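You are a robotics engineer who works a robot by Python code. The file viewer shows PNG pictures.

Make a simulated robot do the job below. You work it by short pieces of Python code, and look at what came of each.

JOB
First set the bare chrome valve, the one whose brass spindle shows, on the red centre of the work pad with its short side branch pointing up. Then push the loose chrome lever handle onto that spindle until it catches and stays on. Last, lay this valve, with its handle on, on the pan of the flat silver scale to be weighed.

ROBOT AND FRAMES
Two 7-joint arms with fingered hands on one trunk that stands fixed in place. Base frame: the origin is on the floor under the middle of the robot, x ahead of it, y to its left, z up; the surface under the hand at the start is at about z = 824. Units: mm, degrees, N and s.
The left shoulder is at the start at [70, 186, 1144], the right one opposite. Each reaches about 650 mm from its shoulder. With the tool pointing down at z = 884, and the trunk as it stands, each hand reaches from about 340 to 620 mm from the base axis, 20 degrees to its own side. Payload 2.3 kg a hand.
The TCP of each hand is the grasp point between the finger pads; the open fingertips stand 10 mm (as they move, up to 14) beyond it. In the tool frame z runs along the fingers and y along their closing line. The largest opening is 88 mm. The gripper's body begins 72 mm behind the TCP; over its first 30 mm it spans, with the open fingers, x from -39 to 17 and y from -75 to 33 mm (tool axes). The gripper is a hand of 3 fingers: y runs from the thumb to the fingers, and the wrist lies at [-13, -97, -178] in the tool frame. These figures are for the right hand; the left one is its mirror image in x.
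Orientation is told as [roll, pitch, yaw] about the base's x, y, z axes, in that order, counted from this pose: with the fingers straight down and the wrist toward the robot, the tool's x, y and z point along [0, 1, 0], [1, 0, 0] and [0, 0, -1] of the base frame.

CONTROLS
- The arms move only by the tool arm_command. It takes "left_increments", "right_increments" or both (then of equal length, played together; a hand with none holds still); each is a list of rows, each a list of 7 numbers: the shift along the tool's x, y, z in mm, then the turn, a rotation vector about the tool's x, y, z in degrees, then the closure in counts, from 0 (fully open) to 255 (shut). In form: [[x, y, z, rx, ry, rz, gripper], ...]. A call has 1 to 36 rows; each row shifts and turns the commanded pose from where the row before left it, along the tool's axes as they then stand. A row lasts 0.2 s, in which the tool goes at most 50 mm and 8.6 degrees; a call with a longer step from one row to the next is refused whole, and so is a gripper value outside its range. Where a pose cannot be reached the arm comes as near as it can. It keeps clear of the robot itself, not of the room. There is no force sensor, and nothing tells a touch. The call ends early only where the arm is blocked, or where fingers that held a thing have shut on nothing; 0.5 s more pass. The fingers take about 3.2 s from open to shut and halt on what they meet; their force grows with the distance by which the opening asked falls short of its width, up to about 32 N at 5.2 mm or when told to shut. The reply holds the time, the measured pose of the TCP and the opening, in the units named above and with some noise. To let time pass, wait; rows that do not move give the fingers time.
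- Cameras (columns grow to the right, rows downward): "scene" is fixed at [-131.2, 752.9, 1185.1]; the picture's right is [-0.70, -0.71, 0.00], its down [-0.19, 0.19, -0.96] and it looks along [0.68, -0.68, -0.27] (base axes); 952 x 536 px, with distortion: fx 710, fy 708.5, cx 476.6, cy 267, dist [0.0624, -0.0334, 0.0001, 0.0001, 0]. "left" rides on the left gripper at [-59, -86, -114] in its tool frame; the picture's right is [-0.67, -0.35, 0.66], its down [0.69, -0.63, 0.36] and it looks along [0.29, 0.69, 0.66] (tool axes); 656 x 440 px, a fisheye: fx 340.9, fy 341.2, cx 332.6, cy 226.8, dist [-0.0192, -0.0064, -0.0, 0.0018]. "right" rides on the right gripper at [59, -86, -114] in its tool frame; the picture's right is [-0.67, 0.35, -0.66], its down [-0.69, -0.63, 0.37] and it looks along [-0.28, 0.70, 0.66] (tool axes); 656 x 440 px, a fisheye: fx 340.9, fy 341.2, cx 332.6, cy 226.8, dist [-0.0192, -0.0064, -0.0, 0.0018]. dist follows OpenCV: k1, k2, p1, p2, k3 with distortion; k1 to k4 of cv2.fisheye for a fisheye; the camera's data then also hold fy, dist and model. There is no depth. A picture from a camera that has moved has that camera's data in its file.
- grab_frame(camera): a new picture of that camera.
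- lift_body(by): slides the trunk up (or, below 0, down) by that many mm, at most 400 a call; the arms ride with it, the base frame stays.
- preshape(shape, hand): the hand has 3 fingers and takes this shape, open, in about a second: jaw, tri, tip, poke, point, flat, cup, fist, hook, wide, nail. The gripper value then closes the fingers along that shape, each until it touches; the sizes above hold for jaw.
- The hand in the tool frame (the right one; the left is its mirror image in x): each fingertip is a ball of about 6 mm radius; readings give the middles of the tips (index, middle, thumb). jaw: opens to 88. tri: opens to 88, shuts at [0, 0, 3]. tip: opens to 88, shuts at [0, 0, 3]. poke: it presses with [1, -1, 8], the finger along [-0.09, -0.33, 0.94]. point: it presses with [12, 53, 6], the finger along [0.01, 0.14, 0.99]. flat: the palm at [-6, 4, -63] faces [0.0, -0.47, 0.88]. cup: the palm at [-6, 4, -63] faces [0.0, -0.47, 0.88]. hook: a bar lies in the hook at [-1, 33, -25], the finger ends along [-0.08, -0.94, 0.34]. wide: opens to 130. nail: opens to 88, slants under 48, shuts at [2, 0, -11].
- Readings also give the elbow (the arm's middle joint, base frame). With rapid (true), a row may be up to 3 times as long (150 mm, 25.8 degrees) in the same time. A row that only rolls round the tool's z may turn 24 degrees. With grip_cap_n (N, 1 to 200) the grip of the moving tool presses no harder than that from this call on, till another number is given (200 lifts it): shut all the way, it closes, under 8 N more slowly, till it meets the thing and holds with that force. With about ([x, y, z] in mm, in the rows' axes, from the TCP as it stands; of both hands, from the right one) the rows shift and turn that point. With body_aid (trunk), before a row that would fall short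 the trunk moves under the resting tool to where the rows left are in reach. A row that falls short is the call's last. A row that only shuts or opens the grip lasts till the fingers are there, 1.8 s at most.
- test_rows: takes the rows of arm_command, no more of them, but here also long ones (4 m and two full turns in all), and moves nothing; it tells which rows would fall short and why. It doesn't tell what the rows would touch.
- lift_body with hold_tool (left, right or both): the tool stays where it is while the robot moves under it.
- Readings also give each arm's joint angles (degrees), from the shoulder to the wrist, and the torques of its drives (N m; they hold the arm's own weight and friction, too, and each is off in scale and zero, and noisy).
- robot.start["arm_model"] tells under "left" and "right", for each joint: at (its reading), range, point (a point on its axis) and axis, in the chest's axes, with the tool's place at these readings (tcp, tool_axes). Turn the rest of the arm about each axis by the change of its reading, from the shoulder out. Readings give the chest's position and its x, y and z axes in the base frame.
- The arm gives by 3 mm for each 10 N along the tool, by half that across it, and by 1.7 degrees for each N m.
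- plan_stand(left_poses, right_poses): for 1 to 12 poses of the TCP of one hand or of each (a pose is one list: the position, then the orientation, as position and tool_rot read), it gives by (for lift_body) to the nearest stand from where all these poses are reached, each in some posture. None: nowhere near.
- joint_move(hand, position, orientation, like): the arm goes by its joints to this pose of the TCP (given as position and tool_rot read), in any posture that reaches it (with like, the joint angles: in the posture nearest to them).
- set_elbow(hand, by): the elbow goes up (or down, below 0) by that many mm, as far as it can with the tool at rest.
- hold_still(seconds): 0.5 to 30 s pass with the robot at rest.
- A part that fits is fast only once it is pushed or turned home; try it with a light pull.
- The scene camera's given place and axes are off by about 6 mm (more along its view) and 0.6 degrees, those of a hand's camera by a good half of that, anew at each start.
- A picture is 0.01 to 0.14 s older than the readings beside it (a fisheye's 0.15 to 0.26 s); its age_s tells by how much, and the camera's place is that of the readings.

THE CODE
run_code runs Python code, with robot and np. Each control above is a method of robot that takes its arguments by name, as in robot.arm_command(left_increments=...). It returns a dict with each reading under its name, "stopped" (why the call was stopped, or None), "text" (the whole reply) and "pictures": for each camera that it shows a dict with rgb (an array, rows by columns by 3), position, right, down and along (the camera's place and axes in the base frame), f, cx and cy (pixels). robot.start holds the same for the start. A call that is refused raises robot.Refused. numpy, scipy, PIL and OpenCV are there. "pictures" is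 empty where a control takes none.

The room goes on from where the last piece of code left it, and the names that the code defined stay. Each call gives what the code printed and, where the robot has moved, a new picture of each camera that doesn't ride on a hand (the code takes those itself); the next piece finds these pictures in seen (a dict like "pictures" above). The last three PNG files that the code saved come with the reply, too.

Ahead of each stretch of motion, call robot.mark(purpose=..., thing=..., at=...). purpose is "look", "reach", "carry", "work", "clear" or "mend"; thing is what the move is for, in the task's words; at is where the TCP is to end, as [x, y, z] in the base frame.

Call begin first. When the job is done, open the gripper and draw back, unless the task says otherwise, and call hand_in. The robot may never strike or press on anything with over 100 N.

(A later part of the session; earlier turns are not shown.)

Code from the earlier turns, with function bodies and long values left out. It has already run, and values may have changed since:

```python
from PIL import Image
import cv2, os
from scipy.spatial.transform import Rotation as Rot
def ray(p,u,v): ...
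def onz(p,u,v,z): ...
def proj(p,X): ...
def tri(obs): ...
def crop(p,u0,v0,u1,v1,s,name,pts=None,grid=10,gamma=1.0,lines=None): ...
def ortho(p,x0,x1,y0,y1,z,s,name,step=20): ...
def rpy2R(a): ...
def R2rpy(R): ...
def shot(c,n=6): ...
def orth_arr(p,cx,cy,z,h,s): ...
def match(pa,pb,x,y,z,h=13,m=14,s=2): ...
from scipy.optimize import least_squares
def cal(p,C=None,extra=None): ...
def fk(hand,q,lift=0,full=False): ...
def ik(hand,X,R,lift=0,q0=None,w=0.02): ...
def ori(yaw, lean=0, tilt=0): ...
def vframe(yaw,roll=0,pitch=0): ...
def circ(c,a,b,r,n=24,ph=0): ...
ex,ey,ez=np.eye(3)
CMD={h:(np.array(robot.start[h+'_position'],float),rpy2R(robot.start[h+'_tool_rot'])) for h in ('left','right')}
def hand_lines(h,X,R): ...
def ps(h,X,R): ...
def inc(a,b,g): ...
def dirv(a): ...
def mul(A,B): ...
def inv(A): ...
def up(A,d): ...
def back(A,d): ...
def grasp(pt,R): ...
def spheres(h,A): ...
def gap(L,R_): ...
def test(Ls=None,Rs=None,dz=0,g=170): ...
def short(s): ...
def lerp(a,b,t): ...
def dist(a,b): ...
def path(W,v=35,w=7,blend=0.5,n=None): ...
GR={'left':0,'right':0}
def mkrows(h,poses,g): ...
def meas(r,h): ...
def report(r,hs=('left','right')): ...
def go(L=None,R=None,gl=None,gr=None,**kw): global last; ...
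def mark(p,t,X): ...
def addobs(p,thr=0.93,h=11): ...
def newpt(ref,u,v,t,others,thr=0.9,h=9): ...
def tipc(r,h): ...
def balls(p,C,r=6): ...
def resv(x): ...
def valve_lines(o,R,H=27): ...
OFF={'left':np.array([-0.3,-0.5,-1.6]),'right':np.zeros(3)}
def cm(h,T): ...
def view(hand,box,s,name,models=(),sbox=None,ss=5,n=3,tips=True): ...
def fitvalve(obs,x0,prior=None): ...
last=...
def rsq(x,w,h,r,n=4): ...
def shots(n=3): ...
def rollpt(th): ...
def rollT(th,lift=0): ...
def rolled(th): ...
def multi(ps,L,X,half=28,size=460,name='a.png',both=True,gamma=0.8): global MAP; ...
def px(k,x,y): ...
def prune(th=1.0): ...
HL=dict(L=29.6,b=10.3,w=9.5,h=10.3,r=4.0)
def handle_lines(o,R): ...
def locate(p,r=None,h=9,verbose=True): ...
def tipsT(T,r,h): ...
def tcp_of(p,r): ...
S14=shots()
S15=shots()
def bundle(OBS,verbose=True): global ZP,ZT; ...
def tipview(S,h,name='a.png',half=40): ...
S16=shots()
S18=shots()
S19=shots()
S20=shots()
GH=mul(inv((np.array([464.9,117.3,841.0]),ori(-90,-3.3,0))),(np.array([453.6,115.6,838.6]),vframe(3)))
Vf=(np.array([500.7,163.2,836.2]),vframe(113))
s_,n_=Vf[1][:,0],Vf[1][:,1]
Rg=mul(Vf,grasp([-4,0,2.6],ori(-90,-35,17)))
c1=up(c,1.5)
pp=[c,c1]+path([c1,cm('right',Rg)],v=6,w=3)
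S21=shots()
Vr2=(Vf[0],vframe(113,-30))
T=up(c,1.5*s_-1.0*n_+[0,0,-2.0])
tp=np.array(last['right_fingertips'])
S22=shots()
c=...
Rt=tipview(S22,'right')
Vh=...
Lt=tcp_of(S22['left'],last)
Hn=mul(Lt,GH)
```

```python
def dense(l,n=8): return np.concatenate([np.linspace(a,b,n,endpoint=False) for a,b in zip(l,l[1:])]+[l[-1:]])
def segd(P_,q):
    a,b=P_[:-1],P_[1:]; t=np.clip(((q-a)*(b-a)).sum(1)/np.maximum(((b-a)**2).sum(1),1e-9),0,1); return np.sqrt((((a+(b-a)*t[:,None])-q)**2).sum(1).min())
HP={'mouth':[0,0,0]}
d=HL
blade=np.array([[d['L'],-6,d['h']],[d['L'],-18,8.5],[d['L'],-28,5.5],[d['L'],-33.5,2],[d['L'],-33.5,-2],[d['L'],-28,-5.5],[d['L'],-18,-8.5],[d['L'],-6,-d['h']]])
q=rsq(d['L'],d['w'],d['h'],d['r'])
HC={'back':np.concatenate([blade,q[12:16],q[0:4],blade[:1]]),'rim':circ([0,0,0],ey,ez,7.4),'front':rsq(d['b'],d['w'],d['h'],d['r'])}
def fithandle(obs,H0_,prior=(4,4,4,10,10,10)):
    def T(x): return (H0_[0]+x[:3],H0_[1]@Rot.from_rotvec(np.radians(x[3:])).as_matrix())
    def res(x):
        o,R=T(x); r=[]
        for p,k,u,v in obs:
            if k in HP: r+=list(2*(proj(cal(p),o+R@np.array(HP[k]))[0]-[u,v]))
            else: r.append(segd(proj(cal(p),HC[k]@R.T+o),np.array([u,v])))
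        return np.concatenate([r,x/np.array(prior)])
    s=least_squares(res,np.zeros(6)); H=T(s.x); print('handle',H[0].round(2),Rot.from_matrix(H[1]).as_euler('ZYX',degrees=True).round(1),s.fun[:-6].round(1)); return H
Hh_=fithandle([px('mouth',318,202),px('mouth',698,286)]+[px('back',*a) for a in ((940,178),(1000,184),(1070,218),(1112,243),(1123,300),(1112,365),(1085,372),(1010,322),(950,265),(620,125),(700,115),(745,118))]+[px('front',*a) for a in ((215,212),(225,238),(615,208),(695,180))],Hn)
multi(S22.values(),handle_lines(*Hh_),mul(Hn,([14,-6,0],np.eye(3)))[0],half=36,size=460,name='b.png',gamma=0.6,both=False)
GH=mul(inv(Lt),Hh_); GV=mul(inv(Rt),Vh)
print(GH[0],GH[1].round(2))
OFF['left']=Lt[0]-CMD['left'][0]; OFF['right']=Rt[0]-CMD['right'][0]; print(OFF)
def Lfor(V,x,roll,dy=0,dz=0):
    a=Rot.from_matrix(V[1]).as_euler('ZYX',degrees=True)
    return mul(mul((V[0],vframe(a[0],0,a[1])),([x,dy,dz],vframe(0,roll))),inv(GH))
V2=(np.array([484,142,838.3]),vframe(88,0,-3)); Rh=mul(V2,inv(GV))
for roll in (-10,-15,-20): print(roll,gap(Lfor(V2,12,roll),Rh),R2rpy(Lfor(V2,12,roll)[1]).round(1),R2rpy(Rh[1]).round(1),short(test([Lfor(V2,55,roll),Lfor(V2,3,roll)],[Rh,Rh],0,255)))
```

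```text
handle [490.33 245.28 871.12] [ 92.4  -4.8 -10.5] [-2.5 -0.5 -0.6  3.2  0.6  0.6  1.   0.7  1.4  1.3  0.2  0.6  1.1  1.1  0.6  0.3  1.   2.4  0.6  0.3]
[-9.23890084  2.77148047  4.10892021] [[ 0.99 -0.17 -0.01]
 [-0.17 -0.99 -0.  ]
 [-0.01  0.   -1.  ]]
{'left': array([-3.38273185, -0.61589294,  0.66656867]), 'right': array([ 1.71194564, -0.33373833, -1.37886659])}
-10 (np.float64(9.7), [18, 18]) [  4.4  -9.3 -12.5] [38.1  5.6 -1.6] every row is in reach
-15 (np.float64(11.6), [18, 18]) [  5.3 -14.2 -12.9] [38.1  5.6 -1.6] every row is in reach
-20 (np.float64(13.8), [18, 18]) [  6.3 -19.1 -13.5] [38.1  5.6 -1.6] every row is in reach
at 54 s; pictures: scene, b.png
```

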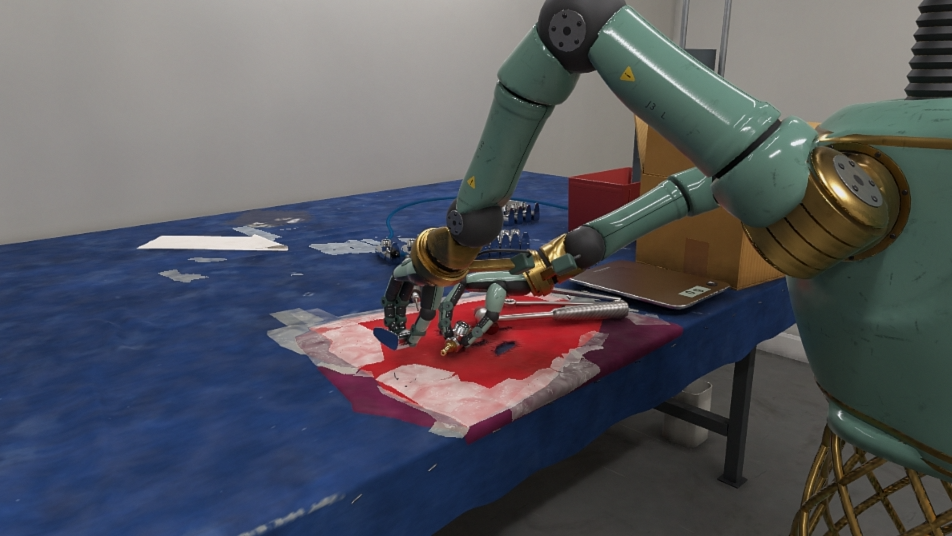

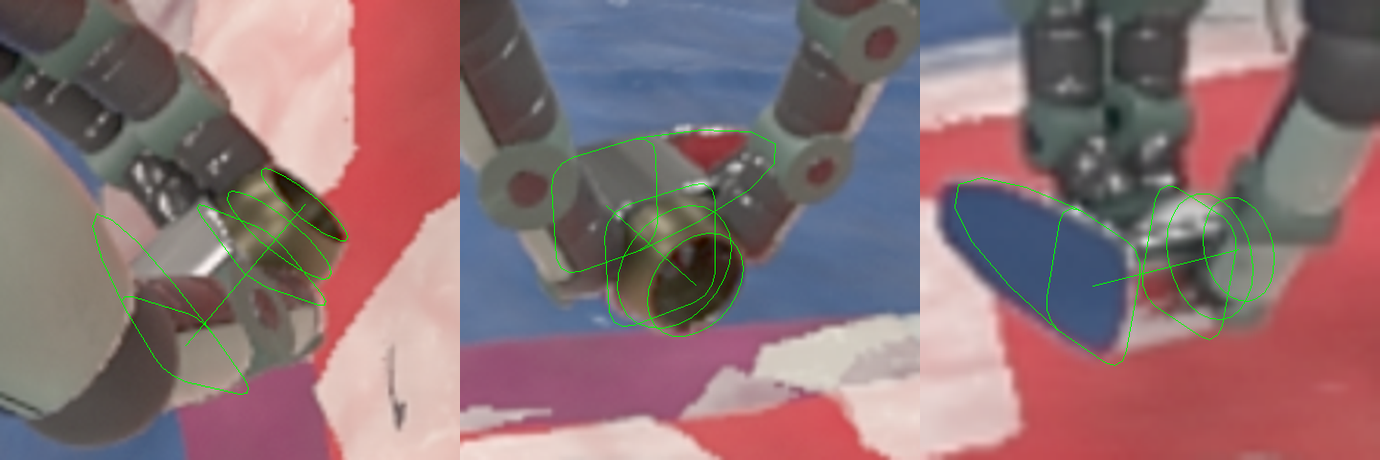

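```python
OFF['right']=np.array([0.8,-0.8,-1.3]); OFF['left']=np.array([-2.8,-0.8,0.5])
Ra=cm('right',up(Rh,1.5)); La=cm('left',Lfor(V2,57,-12,dz=3))
RP=path([CMD['right'],up(lerp(CMD['right'],Ra,.4),5),Ra],v=8,w=3.2); n=len(RP)
LP=path([CMD['left'],up(lerp(CMD['left'],La,.6),-4),La],n=n)
print(n,min(gap(a,b)[0] for a,b in zip(LP,RP)))
mark('carry','bare chrome valve',Rh[0])
go(L=LP+[La]*3,R=RP+[Ra]*3,grip_cap_n=20)
S23=shots()
for c in ('left','right'): locate(S23[c])
Rt=tcp_of(S23['right'],last); Lt=tcp_of(S23['left'],last); Vn=mul(Rt,GV); Hn=mul(Lt,GH); print(Vn[0],Hn[0])
crop(S23['right'],0,0,656,440,2,'a.png',grid=50)
multi(S23.values(),handle_lines(*Hn),mul(Hn,([14,-6,0],np.eye(3)))[0],half=36,size=460,name='b.png',gamma=0.6); MAPH=MAP
multi(S23.values(),valve_lines(*Vn,H=28),Vn[0],half=50,name='c.png'); MAPV=MAP
```

```text
13 41.5
t 54.6 stopped stopped in row 3 (left hand): the held thing left the tool; the commanded pose is now the measured one chest [7.0, 1.7, 1073.5]
left [487.3 247.7 870.7] [6.0, -10.0, -9.0] err [ 0.2 38.7 22.7] [1.5 1.  3.9] w 0.0 
  tips [[-4.6, 6.4, 2.8], [8.9, 7.9, 4.3], [1.8, -3.3, 2.1]] 
  q [134.9, 17.2, -4.7, 107.3, -20.7, 20.7, -7.4] tq [5.02, -1.68, 0.77, -1.18, -0.03, 0.61, 0.03]
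right [500.5 156.  845.6] [35.9, -14.2, 19.3] err [14.9 18.5  0. ] [  0.9 -20.   20.5] w 13.3 
  tips [[4.4, 12.0, 3.5], [-8.6, 12.7, 4.3], [0.2, -12.7, 2.0]] 
  q [85.5, -3.6, 62.0, 57.9, 33.0, 7.9, -67.5] tq [7.33, -0.22, 2.33, -0.47, 0.07, -0.19, 0.09]
t: 54.6
left_position: [487.3, 247.7, 870.7]
left_tool_rot: [6.0, -10.0, -9.0]
left_width: 0.0
left_shape: jaw
left_fingertips: [[-4.6, 6.4, 2.8], [8.9, 7.9, 4.3], [1.8, -3.3, 2.1]]
left_joint angles: [134.9, 17.2, -4.7, 107.3, -20.7, 20.7, -7.4]
left_joint torques: [5.02, -1.68, 0.77, -1.18, -0.03, 0.61, 0.03]
left_elbow: [240.9, 255.1, 1210.2]
right_position: [500.5, 156.0, 845.6]
right_tool_rot: [35.9, -14.2, 19.3]
right_width: 13.3
right_shape: jaw
right_fingertips: [[4.4, 12.0, 3.5], [-8.6, 12.7, 4.3], [0.2, -12.7, 2.0]]
right_joint angles: [85.5, -3.6, 62.0, 57.9, 33.0, 7.9, -67.5]
right_joint torques: [7.33, -0.22, 2.33, -0.47, 0.07, -0.19, 0.09]
right_elbow: [296.2, -150.4, 1043.6]
left joints allow a turn about the tool's z of: [90.0, -40.0]
right joints allow a turn about the tool's z of: [60.0, -30.0]
trunk travel left (down, up): [-631.0, 209.0]
chest position: [7.0, 1.7, 1073.5]
chest axes: [[1.0, 0.0, -0.0061], [0.0, 1.0, -0.0019], [0.0061, 0.0019, 1.0]]
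stopped in row 3 (left hand): the held thing left the tool; the commanded pose is now the measured one
left 19 pts extra [-2.51 -0.19 -0.82 -0.16  0.02  0.02] med 0.14
right 12 pts extra [-0.51  2.45  1.27  0.87 -0.63 -0.71] med 0.18
[499.08487239 161.35893657 838.73424034] [490.46971687 241.82645902 868.39494033]
at 55 s; pictures: scene, a.png, b.png, c.png
```

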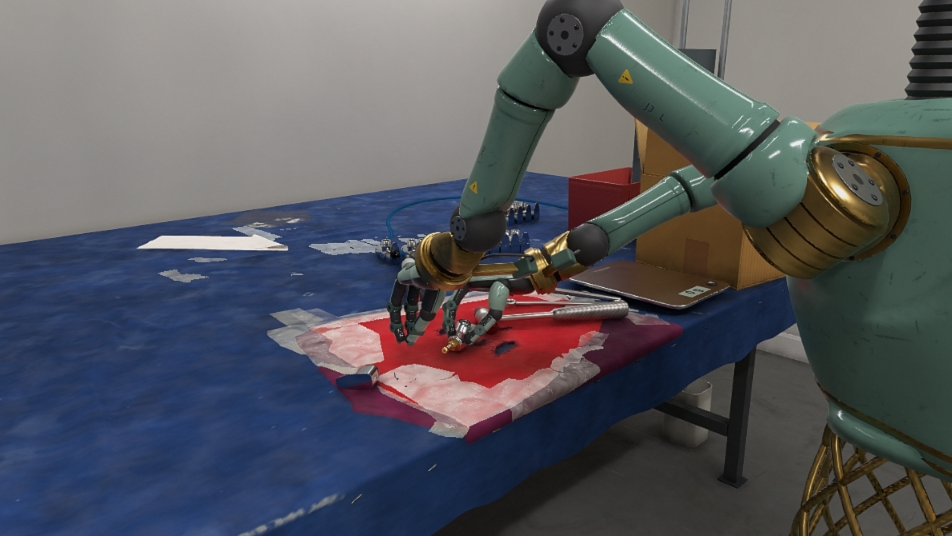

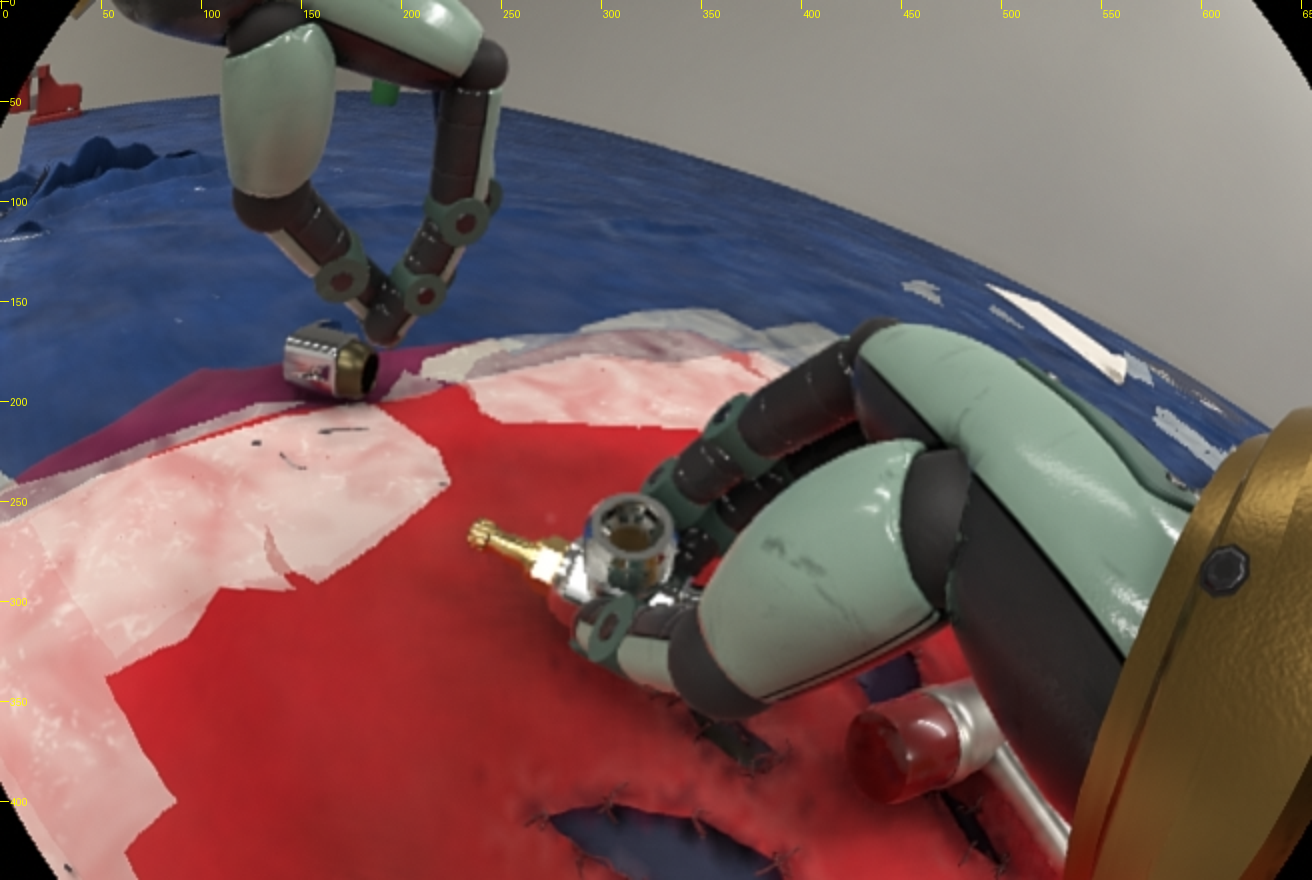

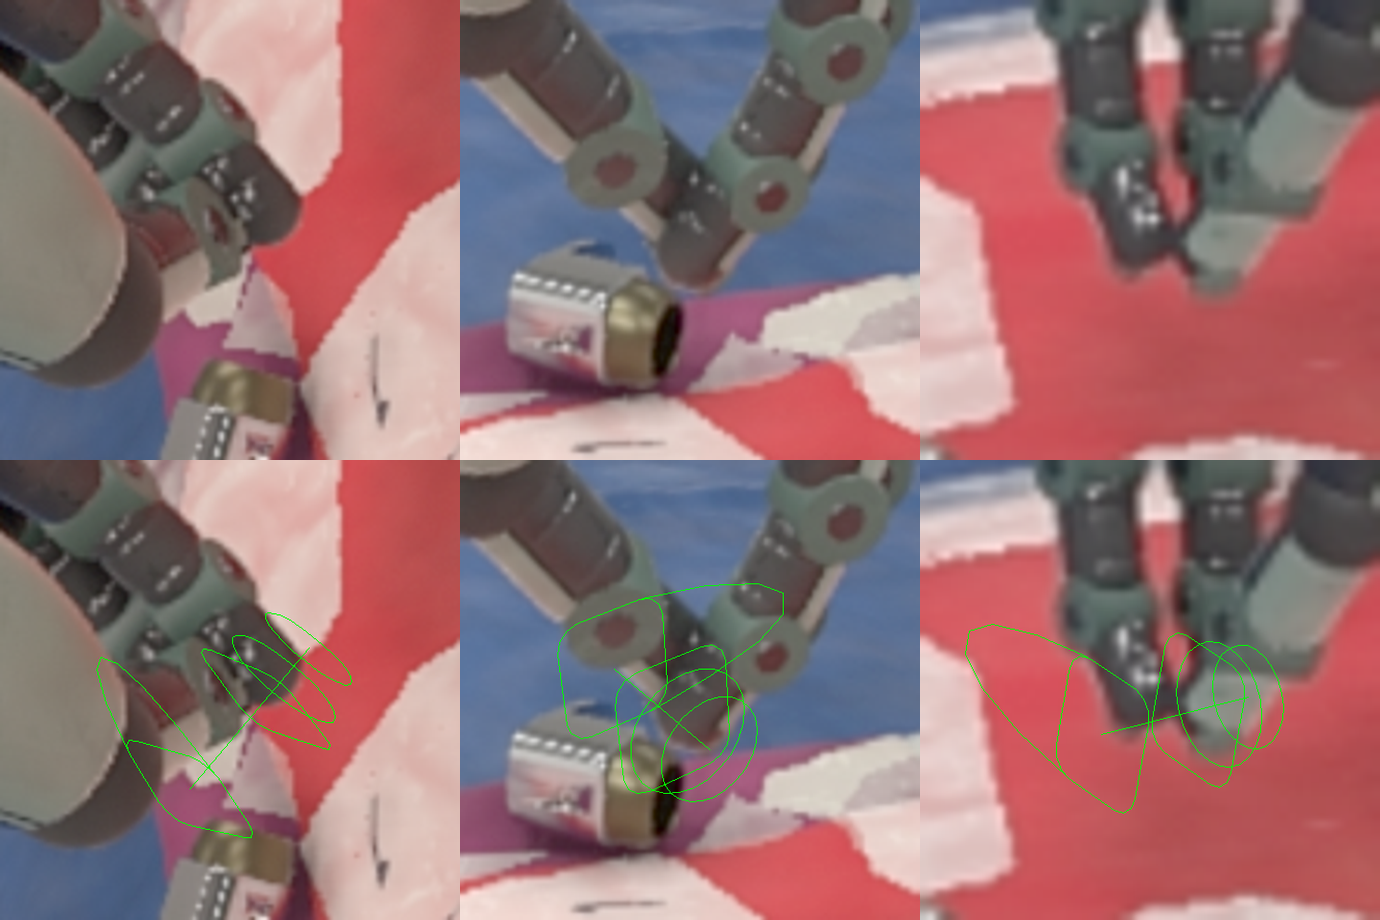

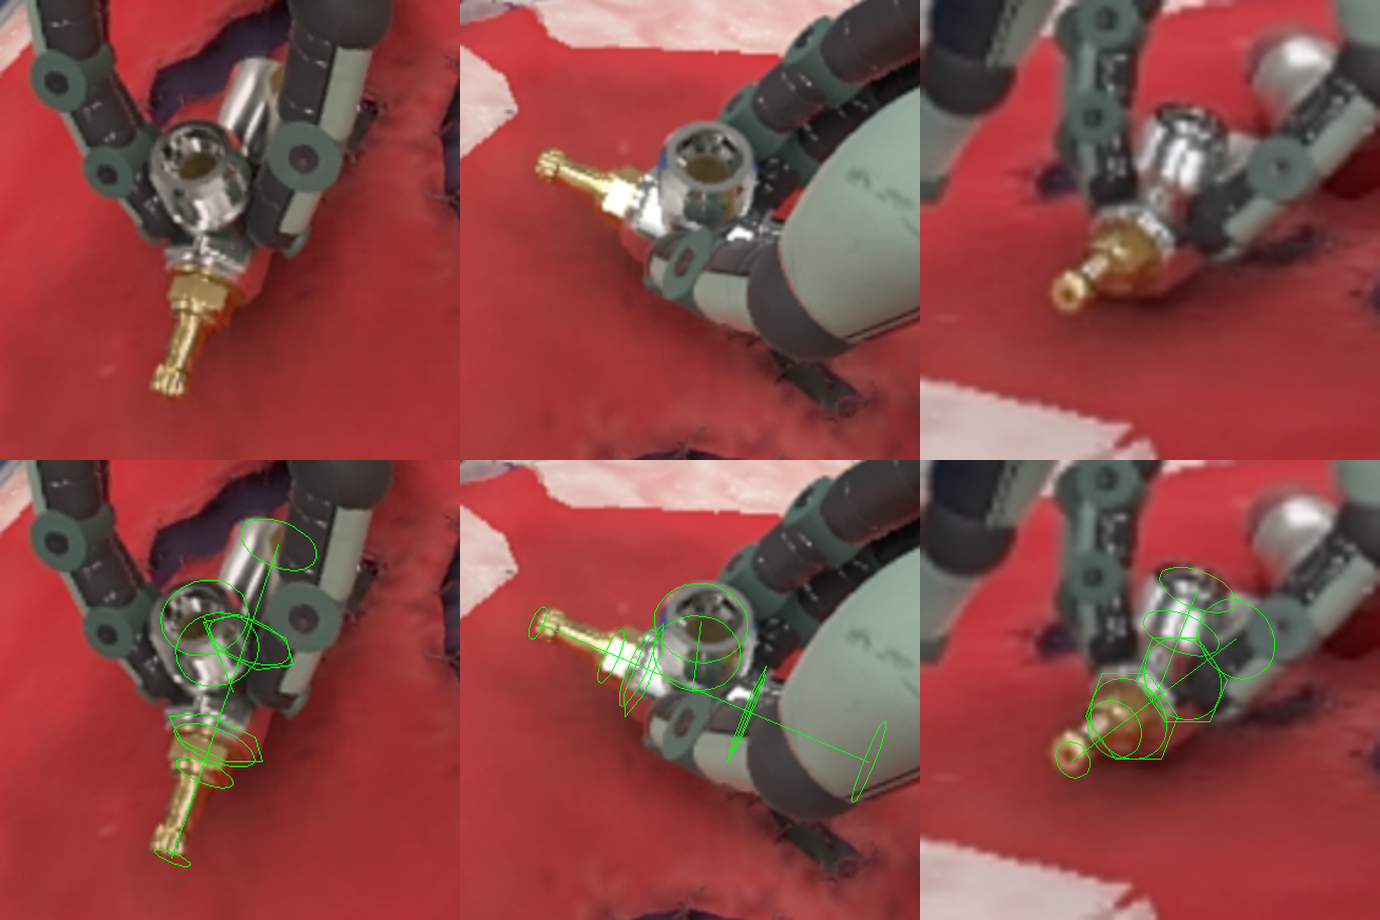

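```python
stop_r=last
for h in CMD: CMD[h]=meas(last,h)
last=robot.hold_still(seconds=0.5); report(last)
print(robot.test_rows(left_increments=[[0,0,0,0,0,0,255]],right_increments=[[0,0,0,0,0,0,255]])['text'])
for h in CMD: print(tipsT(CMD[h],last,h).round(1), tipc(last,h).round(1))
S24=shots()
for c in ('left','right'): locate(S24[c])
Rt=tcp_of(S24['right'],last); Lt=tcp_of(S24['left'],last); Vn=mul(Rt,GV)
X=tri([(cal(S24['scene']),362,378),(cal(S24['right']),163,181)]); print(X)
multi(S24.values(),[],X[0],half=36,size=460,name='b.png',gamma=0.7,both=False); MAPH=MAP
multi(S24.values(),valve_lines(*Vn,H=28),Vn[0],half=50,name='c.png'); MAPV=MAP
crop(S24['left'],0,0,656,440,2,'a.png',grid=50)
```

```text
t 55.1 stopped None chest [7.0, 1.8, 1073.5]
left [487.4 247.8 870.9] [6.0, -10.0, -9.0] err [0.1 0.1 0.2] [0. 0. 0.] w 0.0 
  tips [[-4.3, 3.8, 2.6], [10.5, 4.5, 2.9], [2.1, -0.8, 1.4]] 
  q [134.9, 17.2, -4.7, 107.3, -20.7, 20.7, -7.4] tq [5.46, -2.16, 0.66, -1.12, 0.05, 0.56, 0.03]
right [500.5 156.8 846.6] [35.8, -14.2, 19.5] err [0.  0.8 1. ] [-0.1 -0.   0.2] w 13.2 
  tips [[4.4, 12.0, 3.5], [-8.6, 12.7, 4.3], [0.2, -12.7, 2.0]] 
  q [85.7, -3.8, 61.6, 57.6, 33.3, 7.6, -67.4] tq [7.25, 0.45, 2.74, -0.64, -0.05, -0.21, 0.02]
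every row is in reach
left fingertips at the last pose, as now bent (base frame): [[492.0, 242.0, 868.0], [494.0, 257.0, 870.0], [488.0, 250.0, 869.0]]
right fingertips at the last pose, as now bent (base frame): [[508.0, 165.0, 849.0], [514.0, 156.0, 841.0], [487.0, 153.0, 842.0]]
[[490.9 243.1 868.4]
 [493.7 257.6 869.7]
 [487.1 250.  869.4]] [[491.  243.2 868.6]
 [493.8 257.7 869.9]
 [487.2 250.1 869.6]]
[[509.7 165.2 848.3]
 [515.6 156.6 840.4]
 [488.8 153.3 841. ]] [[509.7 166.  849.3]
 [515.6 157.4 841.5]
 [488.8 154.1 842. ]]
left 14 pts extra [ 0.37 -0.72 -0.76 -0.15  0.05  0.05] med 0.14
right 14 pts extra [ 0.03  0.35  1.3  -0.    0.04  0.06] med 0.12
(array([506.15469688, 308.40335655, 832.49363963]), [0.4866143536180686, 0.48661435361812316])
at 55 s; pictures: scene, b.png, c.png, a.png
```

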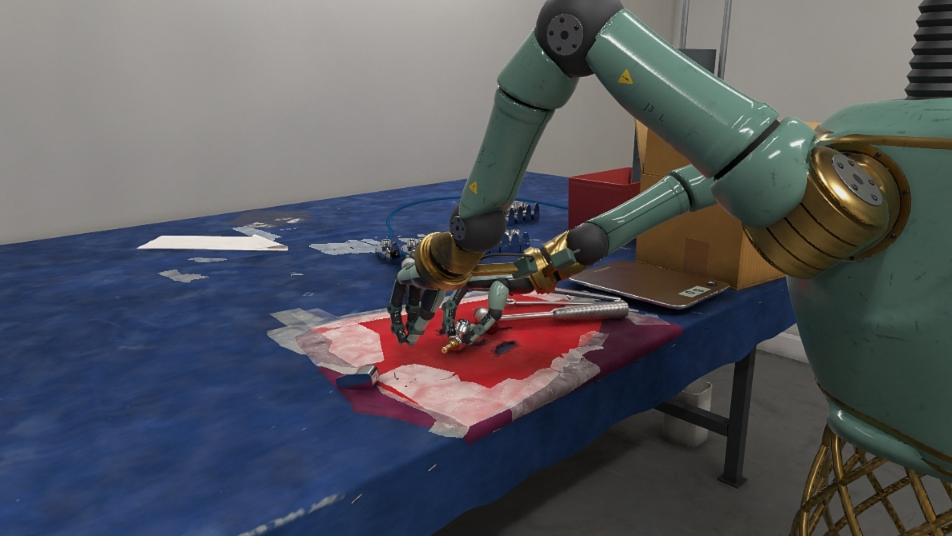

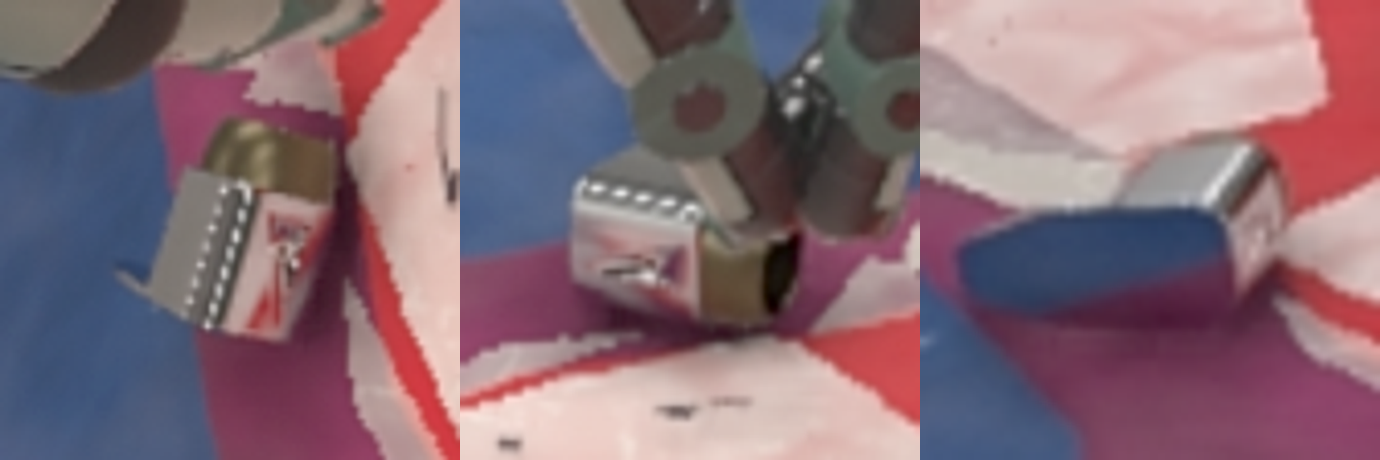

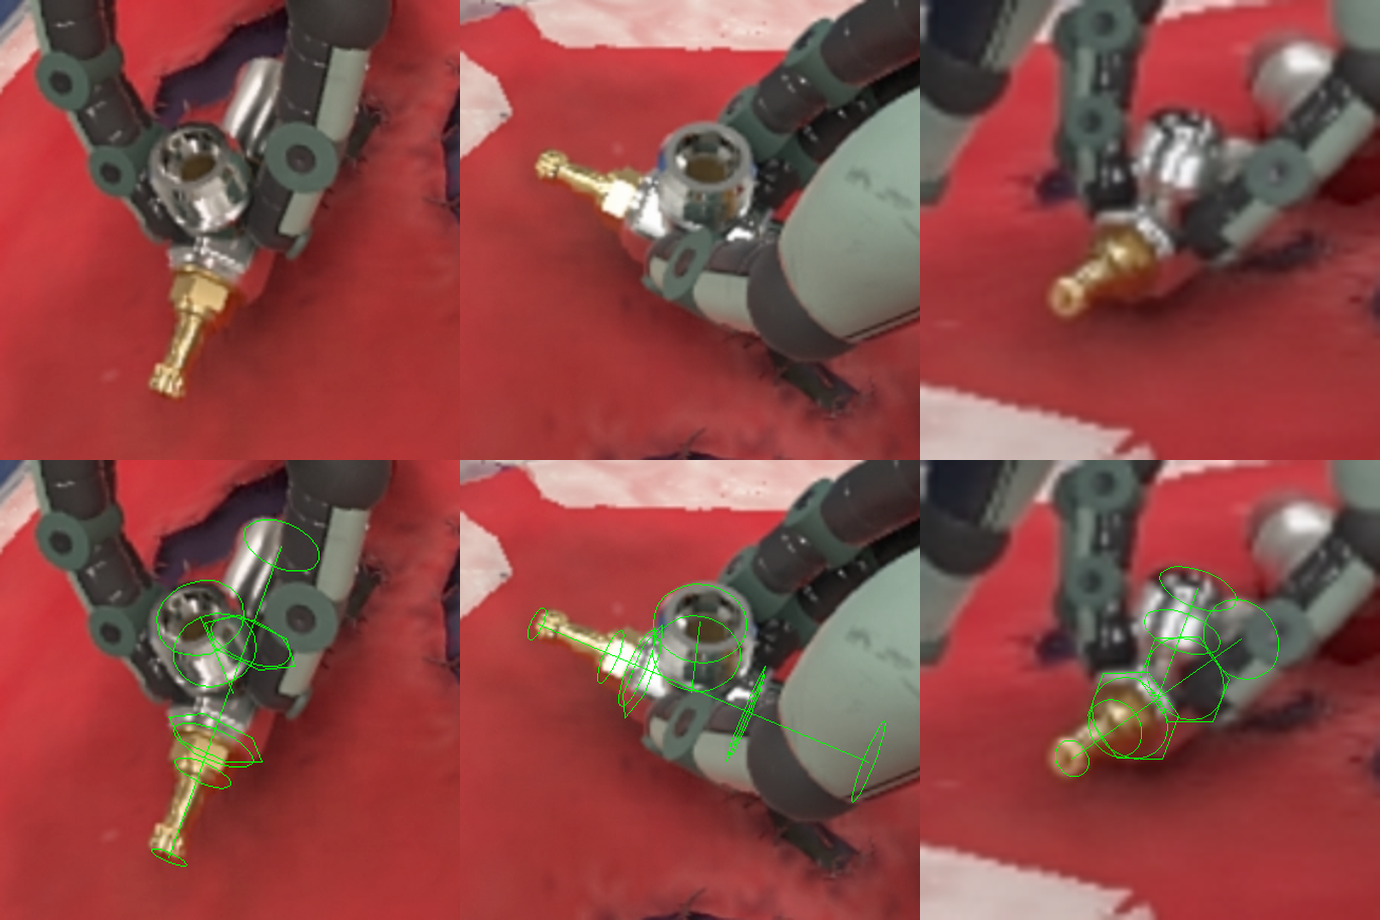

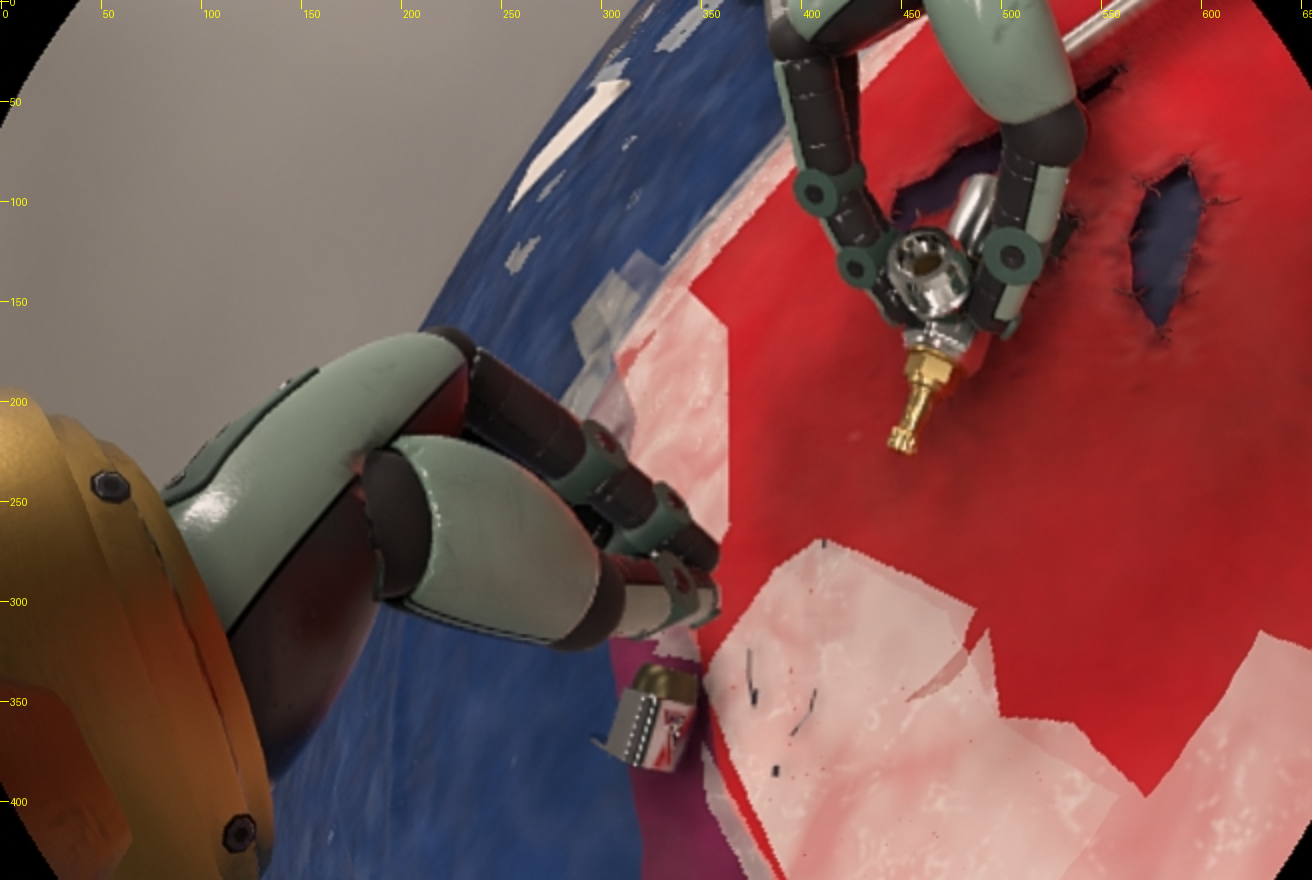

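```python
MAP=MAPV
Vh=fitvalve([px('top',188,155),px('top',708,154),px('tip',163,393),px('tip',541,163),px('tip',1066,297),px('top',1182,124)],[501,162,839,108,-12,0])
GV=mul(inv(Rt),Vh); print(((tipsT(Rt,last,'right')-Vh[0])@Vh[1]).round(1))
multi(S24.values(),valve_lines(*Vh,H=28),Vn[0],half=50,name='c.png',both=False)
MAP=MAPH
H1=fithandle([px('back',*a) for a in ((960,262),(1000,228),(1080,210),(1200,210),(1228,260),(1000,308))]+[px('front',*a) for a in ((200,176),(290,199),(320,205),(698,250),(698,290))]+[px('back',*a) for a in ((170,312),(240,337),(280,342),(573,220),(574,260))]+[px('rim',765,280),px('rim',797,260),px('rim',775,312)],(np.array([514,297,833.]),vframe(128)),prior=(5,5,2,4,4,15))
multi(S24.values(),handle_lines(*H1),X[0],half=36,size=460,name='b.png',gamma=0.7,both=False)
ortho(cal(S24['left']),450,570,250,370,824,6,'a.png',10)
```

```text
valve [499.38 160.61 839.24 107.49 -13.55  -1.84] [-0.1  0.2  0.2 -0.1  0.7  0.6  0.5 -0.7  0.1 -0.   0.7  0.2]
[[  1.4 -14.    5.6]
 [ -8.8 -15.2  -2.5]
 [ -3.9  10.5   4.2]]
handle [511.91 291.44 834.17] [126.7   2.2   1.6] [0.9 0.2 0.5 0.3 0.4 0.8 1.3 0.4 1.  1.5 1.1 0.8 1.5 1.5 0.6 1.  0.7 0.6 0.1]
at 55 s; pictures: c.png, b.png, a.png
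```

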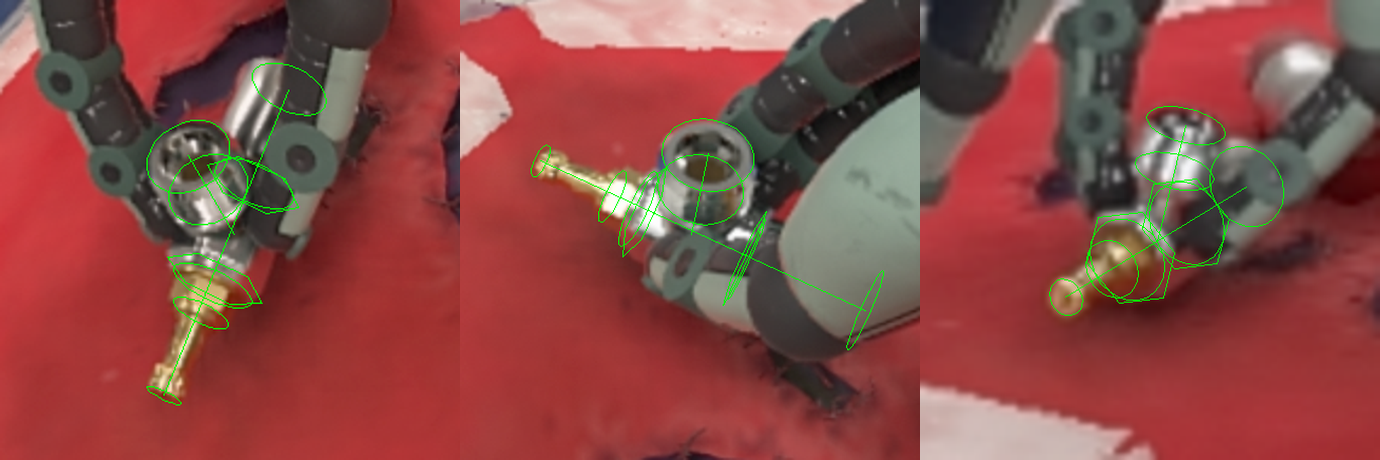

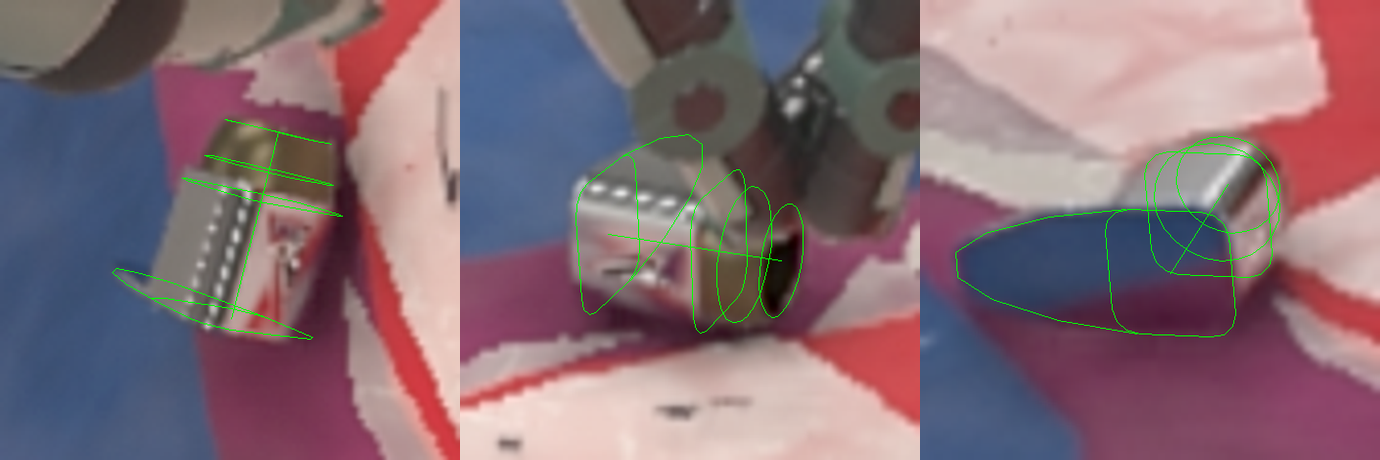

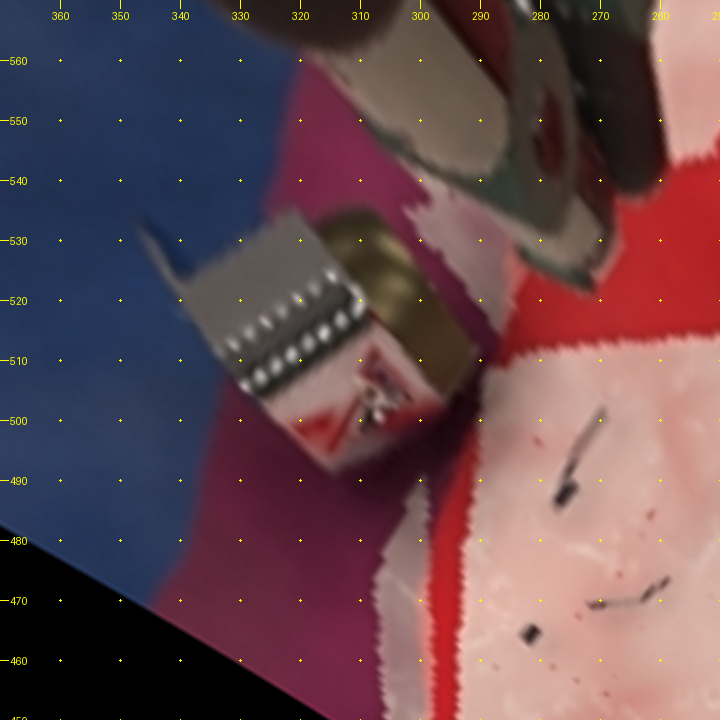

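```python
Hc=H1[0]+H1[1]@[19,0,0]
mark('mend','loose chrome lever handle',Hc)
last=robot.preshape(shape='tip',hand='left'); GR['left']=0
report(last)
S25=shots()
crop(S25['right'],50,0,400,330,3,'a.png',grid=50)
crop(S25['scene'],340,220,520,400,5,'b.png',grid=50)
```

```text
t 56.0 stopped None chest [7.0, 1.7, 1073.5]
left [487.4 247.8 870.9] [6.0, -10.0, -9.0] err [0.1 0.1 0.2] [0. 0. 0.] w 82.3 
  tips [[0.4, 46.8, 3.6], [8.1, -2.7, -38.5], [-0.5, -48.4, 1.6]] 
  q [134.9, 17.2, -4.7, 107.3, -20.7, 20.7, -7.4] tq [5.21, -1.96, 0.77, -1.15, 0.03, 0.54, 0.01]
right [500.5 156.7 846.6] [35.8, -14.2, 19.5] err [0.  0.7 1. ] [-0.1 -0.   0.2] w 13.2 
  tips [[4.4, 12.0, 3.5], [-8.6, 12.7, 4.3], [0.2, -12.7, 2.0]] 
  q [85.7, -3.8, 61.7, 57.6, 33.3, 7.6, -67.4] tq [7.02, 0.2, 2.73, -0.8, -0.02, -0.22, 0.06]
at 56 s; pictures: scene, a.png, b.png
```

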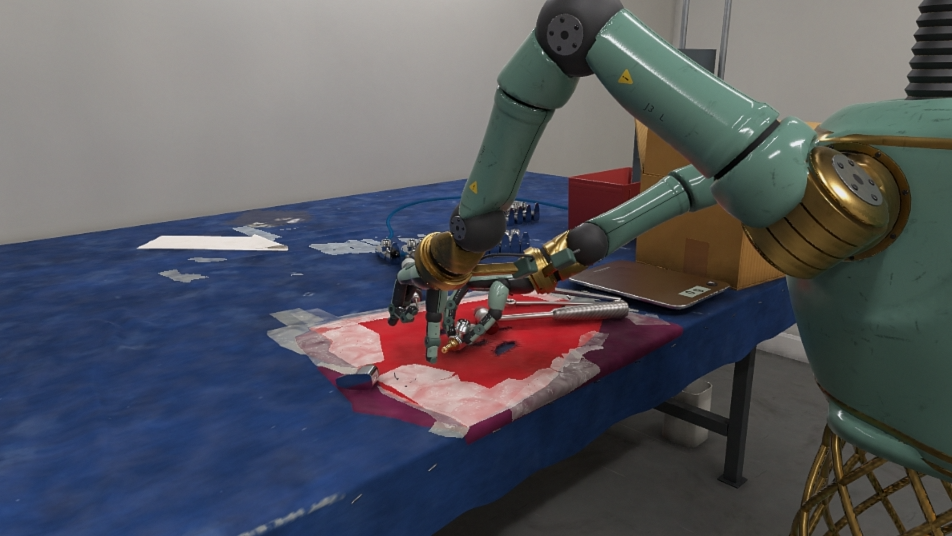

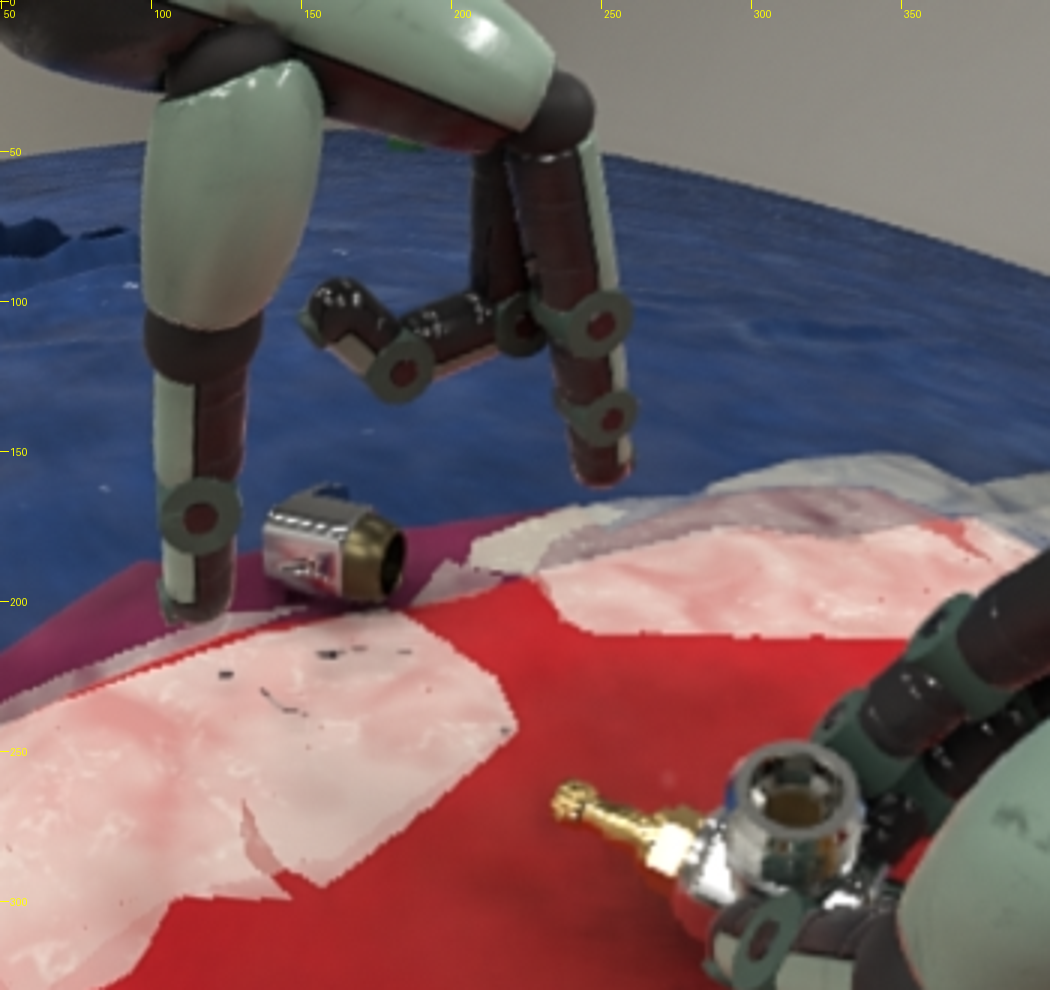

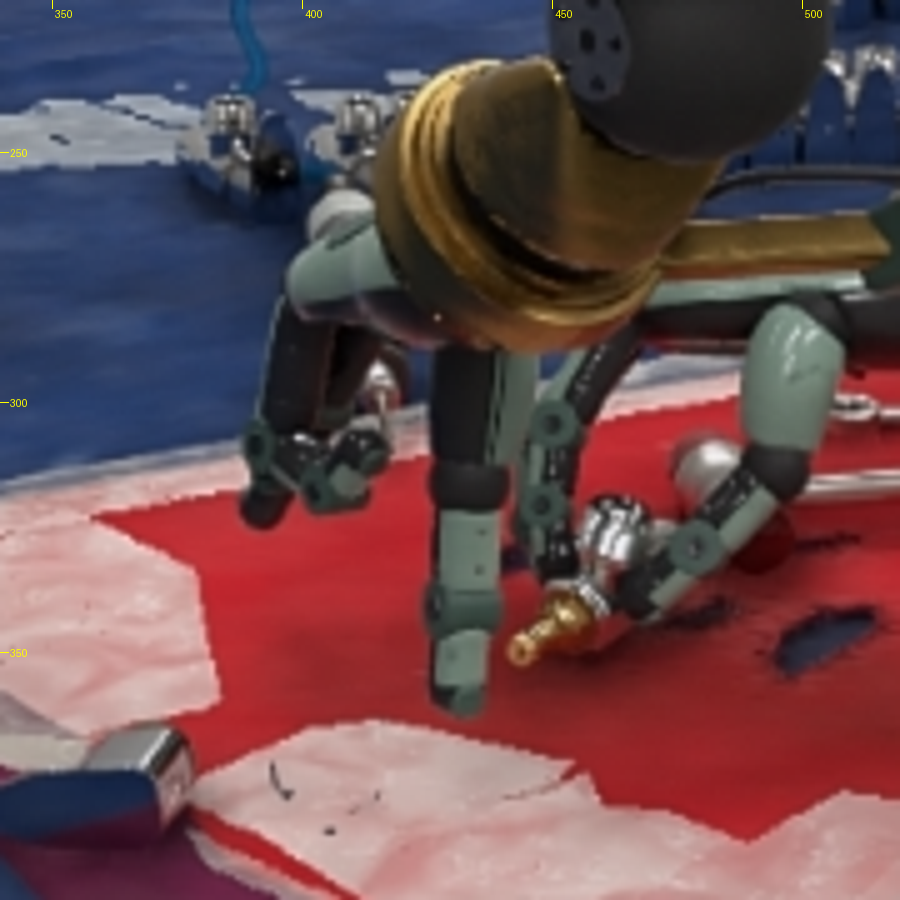

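```python
for c in ('left','right'): locate(S25[c])
Rt=tcp_of(S25['right'],last); Lt=tcp_of(S25['left'],last)
OFF['left']=Lt[0]-CMD['left'][0]; OFF['right']=Rt[0]-CMD['right'][0]; print(OFF)
H1=(np.array([511.9,291.4,833.6]),vframe(126.7))
for lean in (0,7,14):
  Hg=mul(H1,grasp([18,0,0],ori(-90,lean,0))); GH=mul(inv(Hg),H1)
  for vr in (0,4):
    V2=(np.array([484,142,838.3]),vframe(86,vr,-3)); Rh=mul(V2,inv(GV))
    print(lean,vr,R2rpy(Rh[1]).round(0),[(roll,[float(gap(Lfor(V2,x,roll),Rh)[0]) for x in (55,40,25,10)]) for roll in (-8,-14,-20)],short(test([up(Hg,25),Hg,up(Hg,25),Lfor(V2,55,-14),Lfor(V2,0,-14)],[Rh]*5,0,255)))
```

```text
left 13 pts extra [ 0.12 -0.64 -0.89 -0.14  0.07  0.04] med 0.15
right 15 pts extra [-0.03  0.35  1.33  0.03  0.05  0.03] med 0.13
{'left': array([0.40059859, 1.58664181, 0.51661537]), 'right': array([ 1.04030129,  0.25631545, -0.30187102])}
0 0 [37. -1. -2.] [(-8, [12.8, 3.3, -2.4, -2.2]), (-14, [25.0, 17.5, 13.5, 13.6]), (-20, [38.8, 32.8, 29.6, 18.1])] every row is in reach
0 4 [38.  3. -1.] [(-8, [20.7, 12.6, 8.1, 8.3]), (-14, [34.1, 27.6, 24.2, 17.5]), (-20, [48.4, 43.2, 33.0, 19.2])] every row is in reach
7 0 [37. -1. -2.] [(-8, [22.6, 10.1, -0.4, -7.0]), (-14, [32.4, 22.1, 14.0, 9.5]), (-20, [44.6, 36.0, 29.6, 21.1])] every row is in reach
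7 4 [38.  3. -1.] [(-8, [28.8, 17.8, 9.0, 3.9]), (-14, [40.3, 31.2, 24.3, 20.6]), (-20, [53.5, 45.8, 36.1, 22.2])] every row is in reach
14 0 [37. -1. -2.] [(-8, [36.0, 22.3, 9.4, -1.9]), (-14, [43.9, 31.8, 20.9, 12.3]), (-20, [54.3, 43.7, 34.7, 24.1])] every row is in reach
14 4 [38.  3. -1.] [(-8, [40.9, 28.3, 16.8, 7.4]), (-14, [50.6, 39.5, 30.0, 22.7]), (-20, [62.2, 52.6, 39.2, 25.2])] every row is in reach
at 56 s; pictures: scene
```

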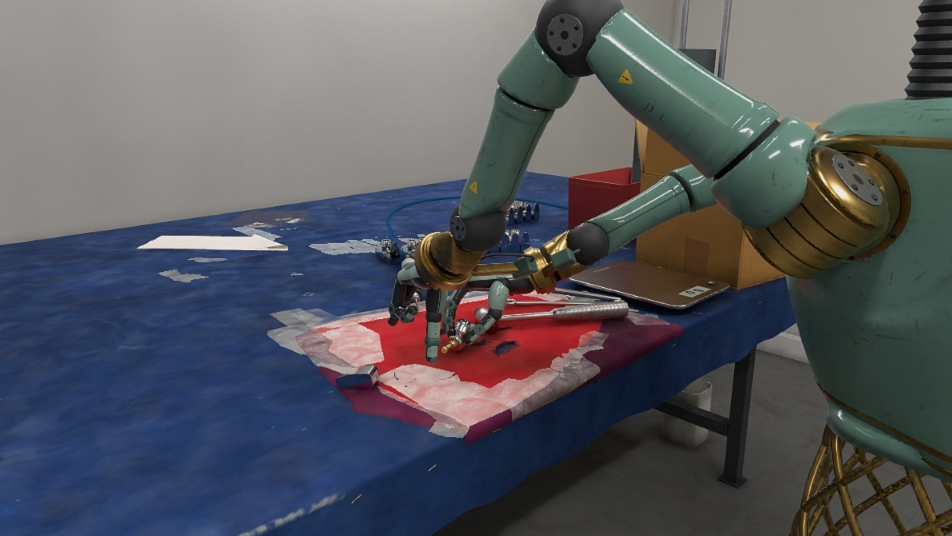

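```python
Hg=mul(H1,grasp([18,0,0],ori(-90,10,0))); GH=mul(inv(Hg),H1)
V2=(np.array([484,142,838.3]),vframe(86,4,-3)); Rh=mul(V2,inv(GV))
Ra=cm('right',up(Rh,0.5)); La=cm('left',up(Hg,25))
RP=path([CMD['right'],up(lerp(CMD['right'],Ra,.5),4),Ra],v=8,w=3.0); n=len(RP)
LP=path([CMD['left'],up(lerp(CMD['left'],La,.7),6),La],n=n)
print(n,min(gap(a,b)[0] for a,b in zip(LP,RP)))
mark('mend','loose chrome lever handle',Hg[0])
go(L=LP+[La],R=RP+[Ra],gl=list(np.linspace(0,158,n)[1:])+[158]*2)
S26=shots()
for c in ('left','right'): locate(S26[c])
Rt=tcp_of(S26['right'],last); Lt=tipview(S26,'left'); Vn=mul(Rt,GV); print(Vn[0],Lt[0],Hg[0])
print(((tipsT(Lt,last,'left')-H1[0])@H1[1]).round(1))
multi(S26.values(),handle_lines(*H1),Hc+H1[1]@[0,-8,0],half=34,size=460,name='b.png',gamma=0.7); MAPH=MAP
multi(S26.values(),valve_lines(*Vn,H=28),Vn[0],half=50,name='c.png'); MAPV=MAP
```

```text
12 52.8
t 59.1 stopped None chest [7.0, 1.8, 1073.6]
left [501.  304.  862.7] [-9.9, 0.0, 36.7] err [ 0.6 -0.7  1.7] [ 0.1  0.1 -0. ] w 32.7 
  tips [[-0.8, 22.5, 2.9], [6.5, -2.6, -39.5], [0.1, -23.1, 2.6]] 
  q [128.7, 8.7, -14.1, 93.2, 11.0, 2.9, 15.2] tq [5.73, -2.22, -0.14, -1.37, 0.03, 0.5, 0.02]
right [484.8 135.7 844.4] [37.6, 3.2, -1.5] err [-0.4 -0.9 -0.1] [-0.1 -0.1  0. ] w 12.6 
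  tips [[4.7, 11.1, 2.8], [-8.7, 14.8, 3.6], [-1.2, -13.4, 1.6]] 
  q [94.5, -3.9, 58.5, 70.3, 53.4, 27.7, -55.1] tq [6.51, 0.7, 2.02, -0.64, -0.02, -0.15, -0.03]
left 13 pts extra [ 1.65 -0.48  0.33 -0.01  0.02 -0.  ] med 0.23
right 16 pts extra [-0.56  1.12 -0.08 -0.09  0.18  0.3 ] med 0.14
[483.11639701 140.81087833 838.63477579] [500.3874258  305.69848629 860.54076036] [500.8314178  306.24964223 836.55442326]
[[ 17.1 -21.8  24.2]
 [ 31.5   3.3  64.7]
 [ 18.   23.8  24.4]]
at 59 s; pictures: scene, a.png, b.png, c.png
```

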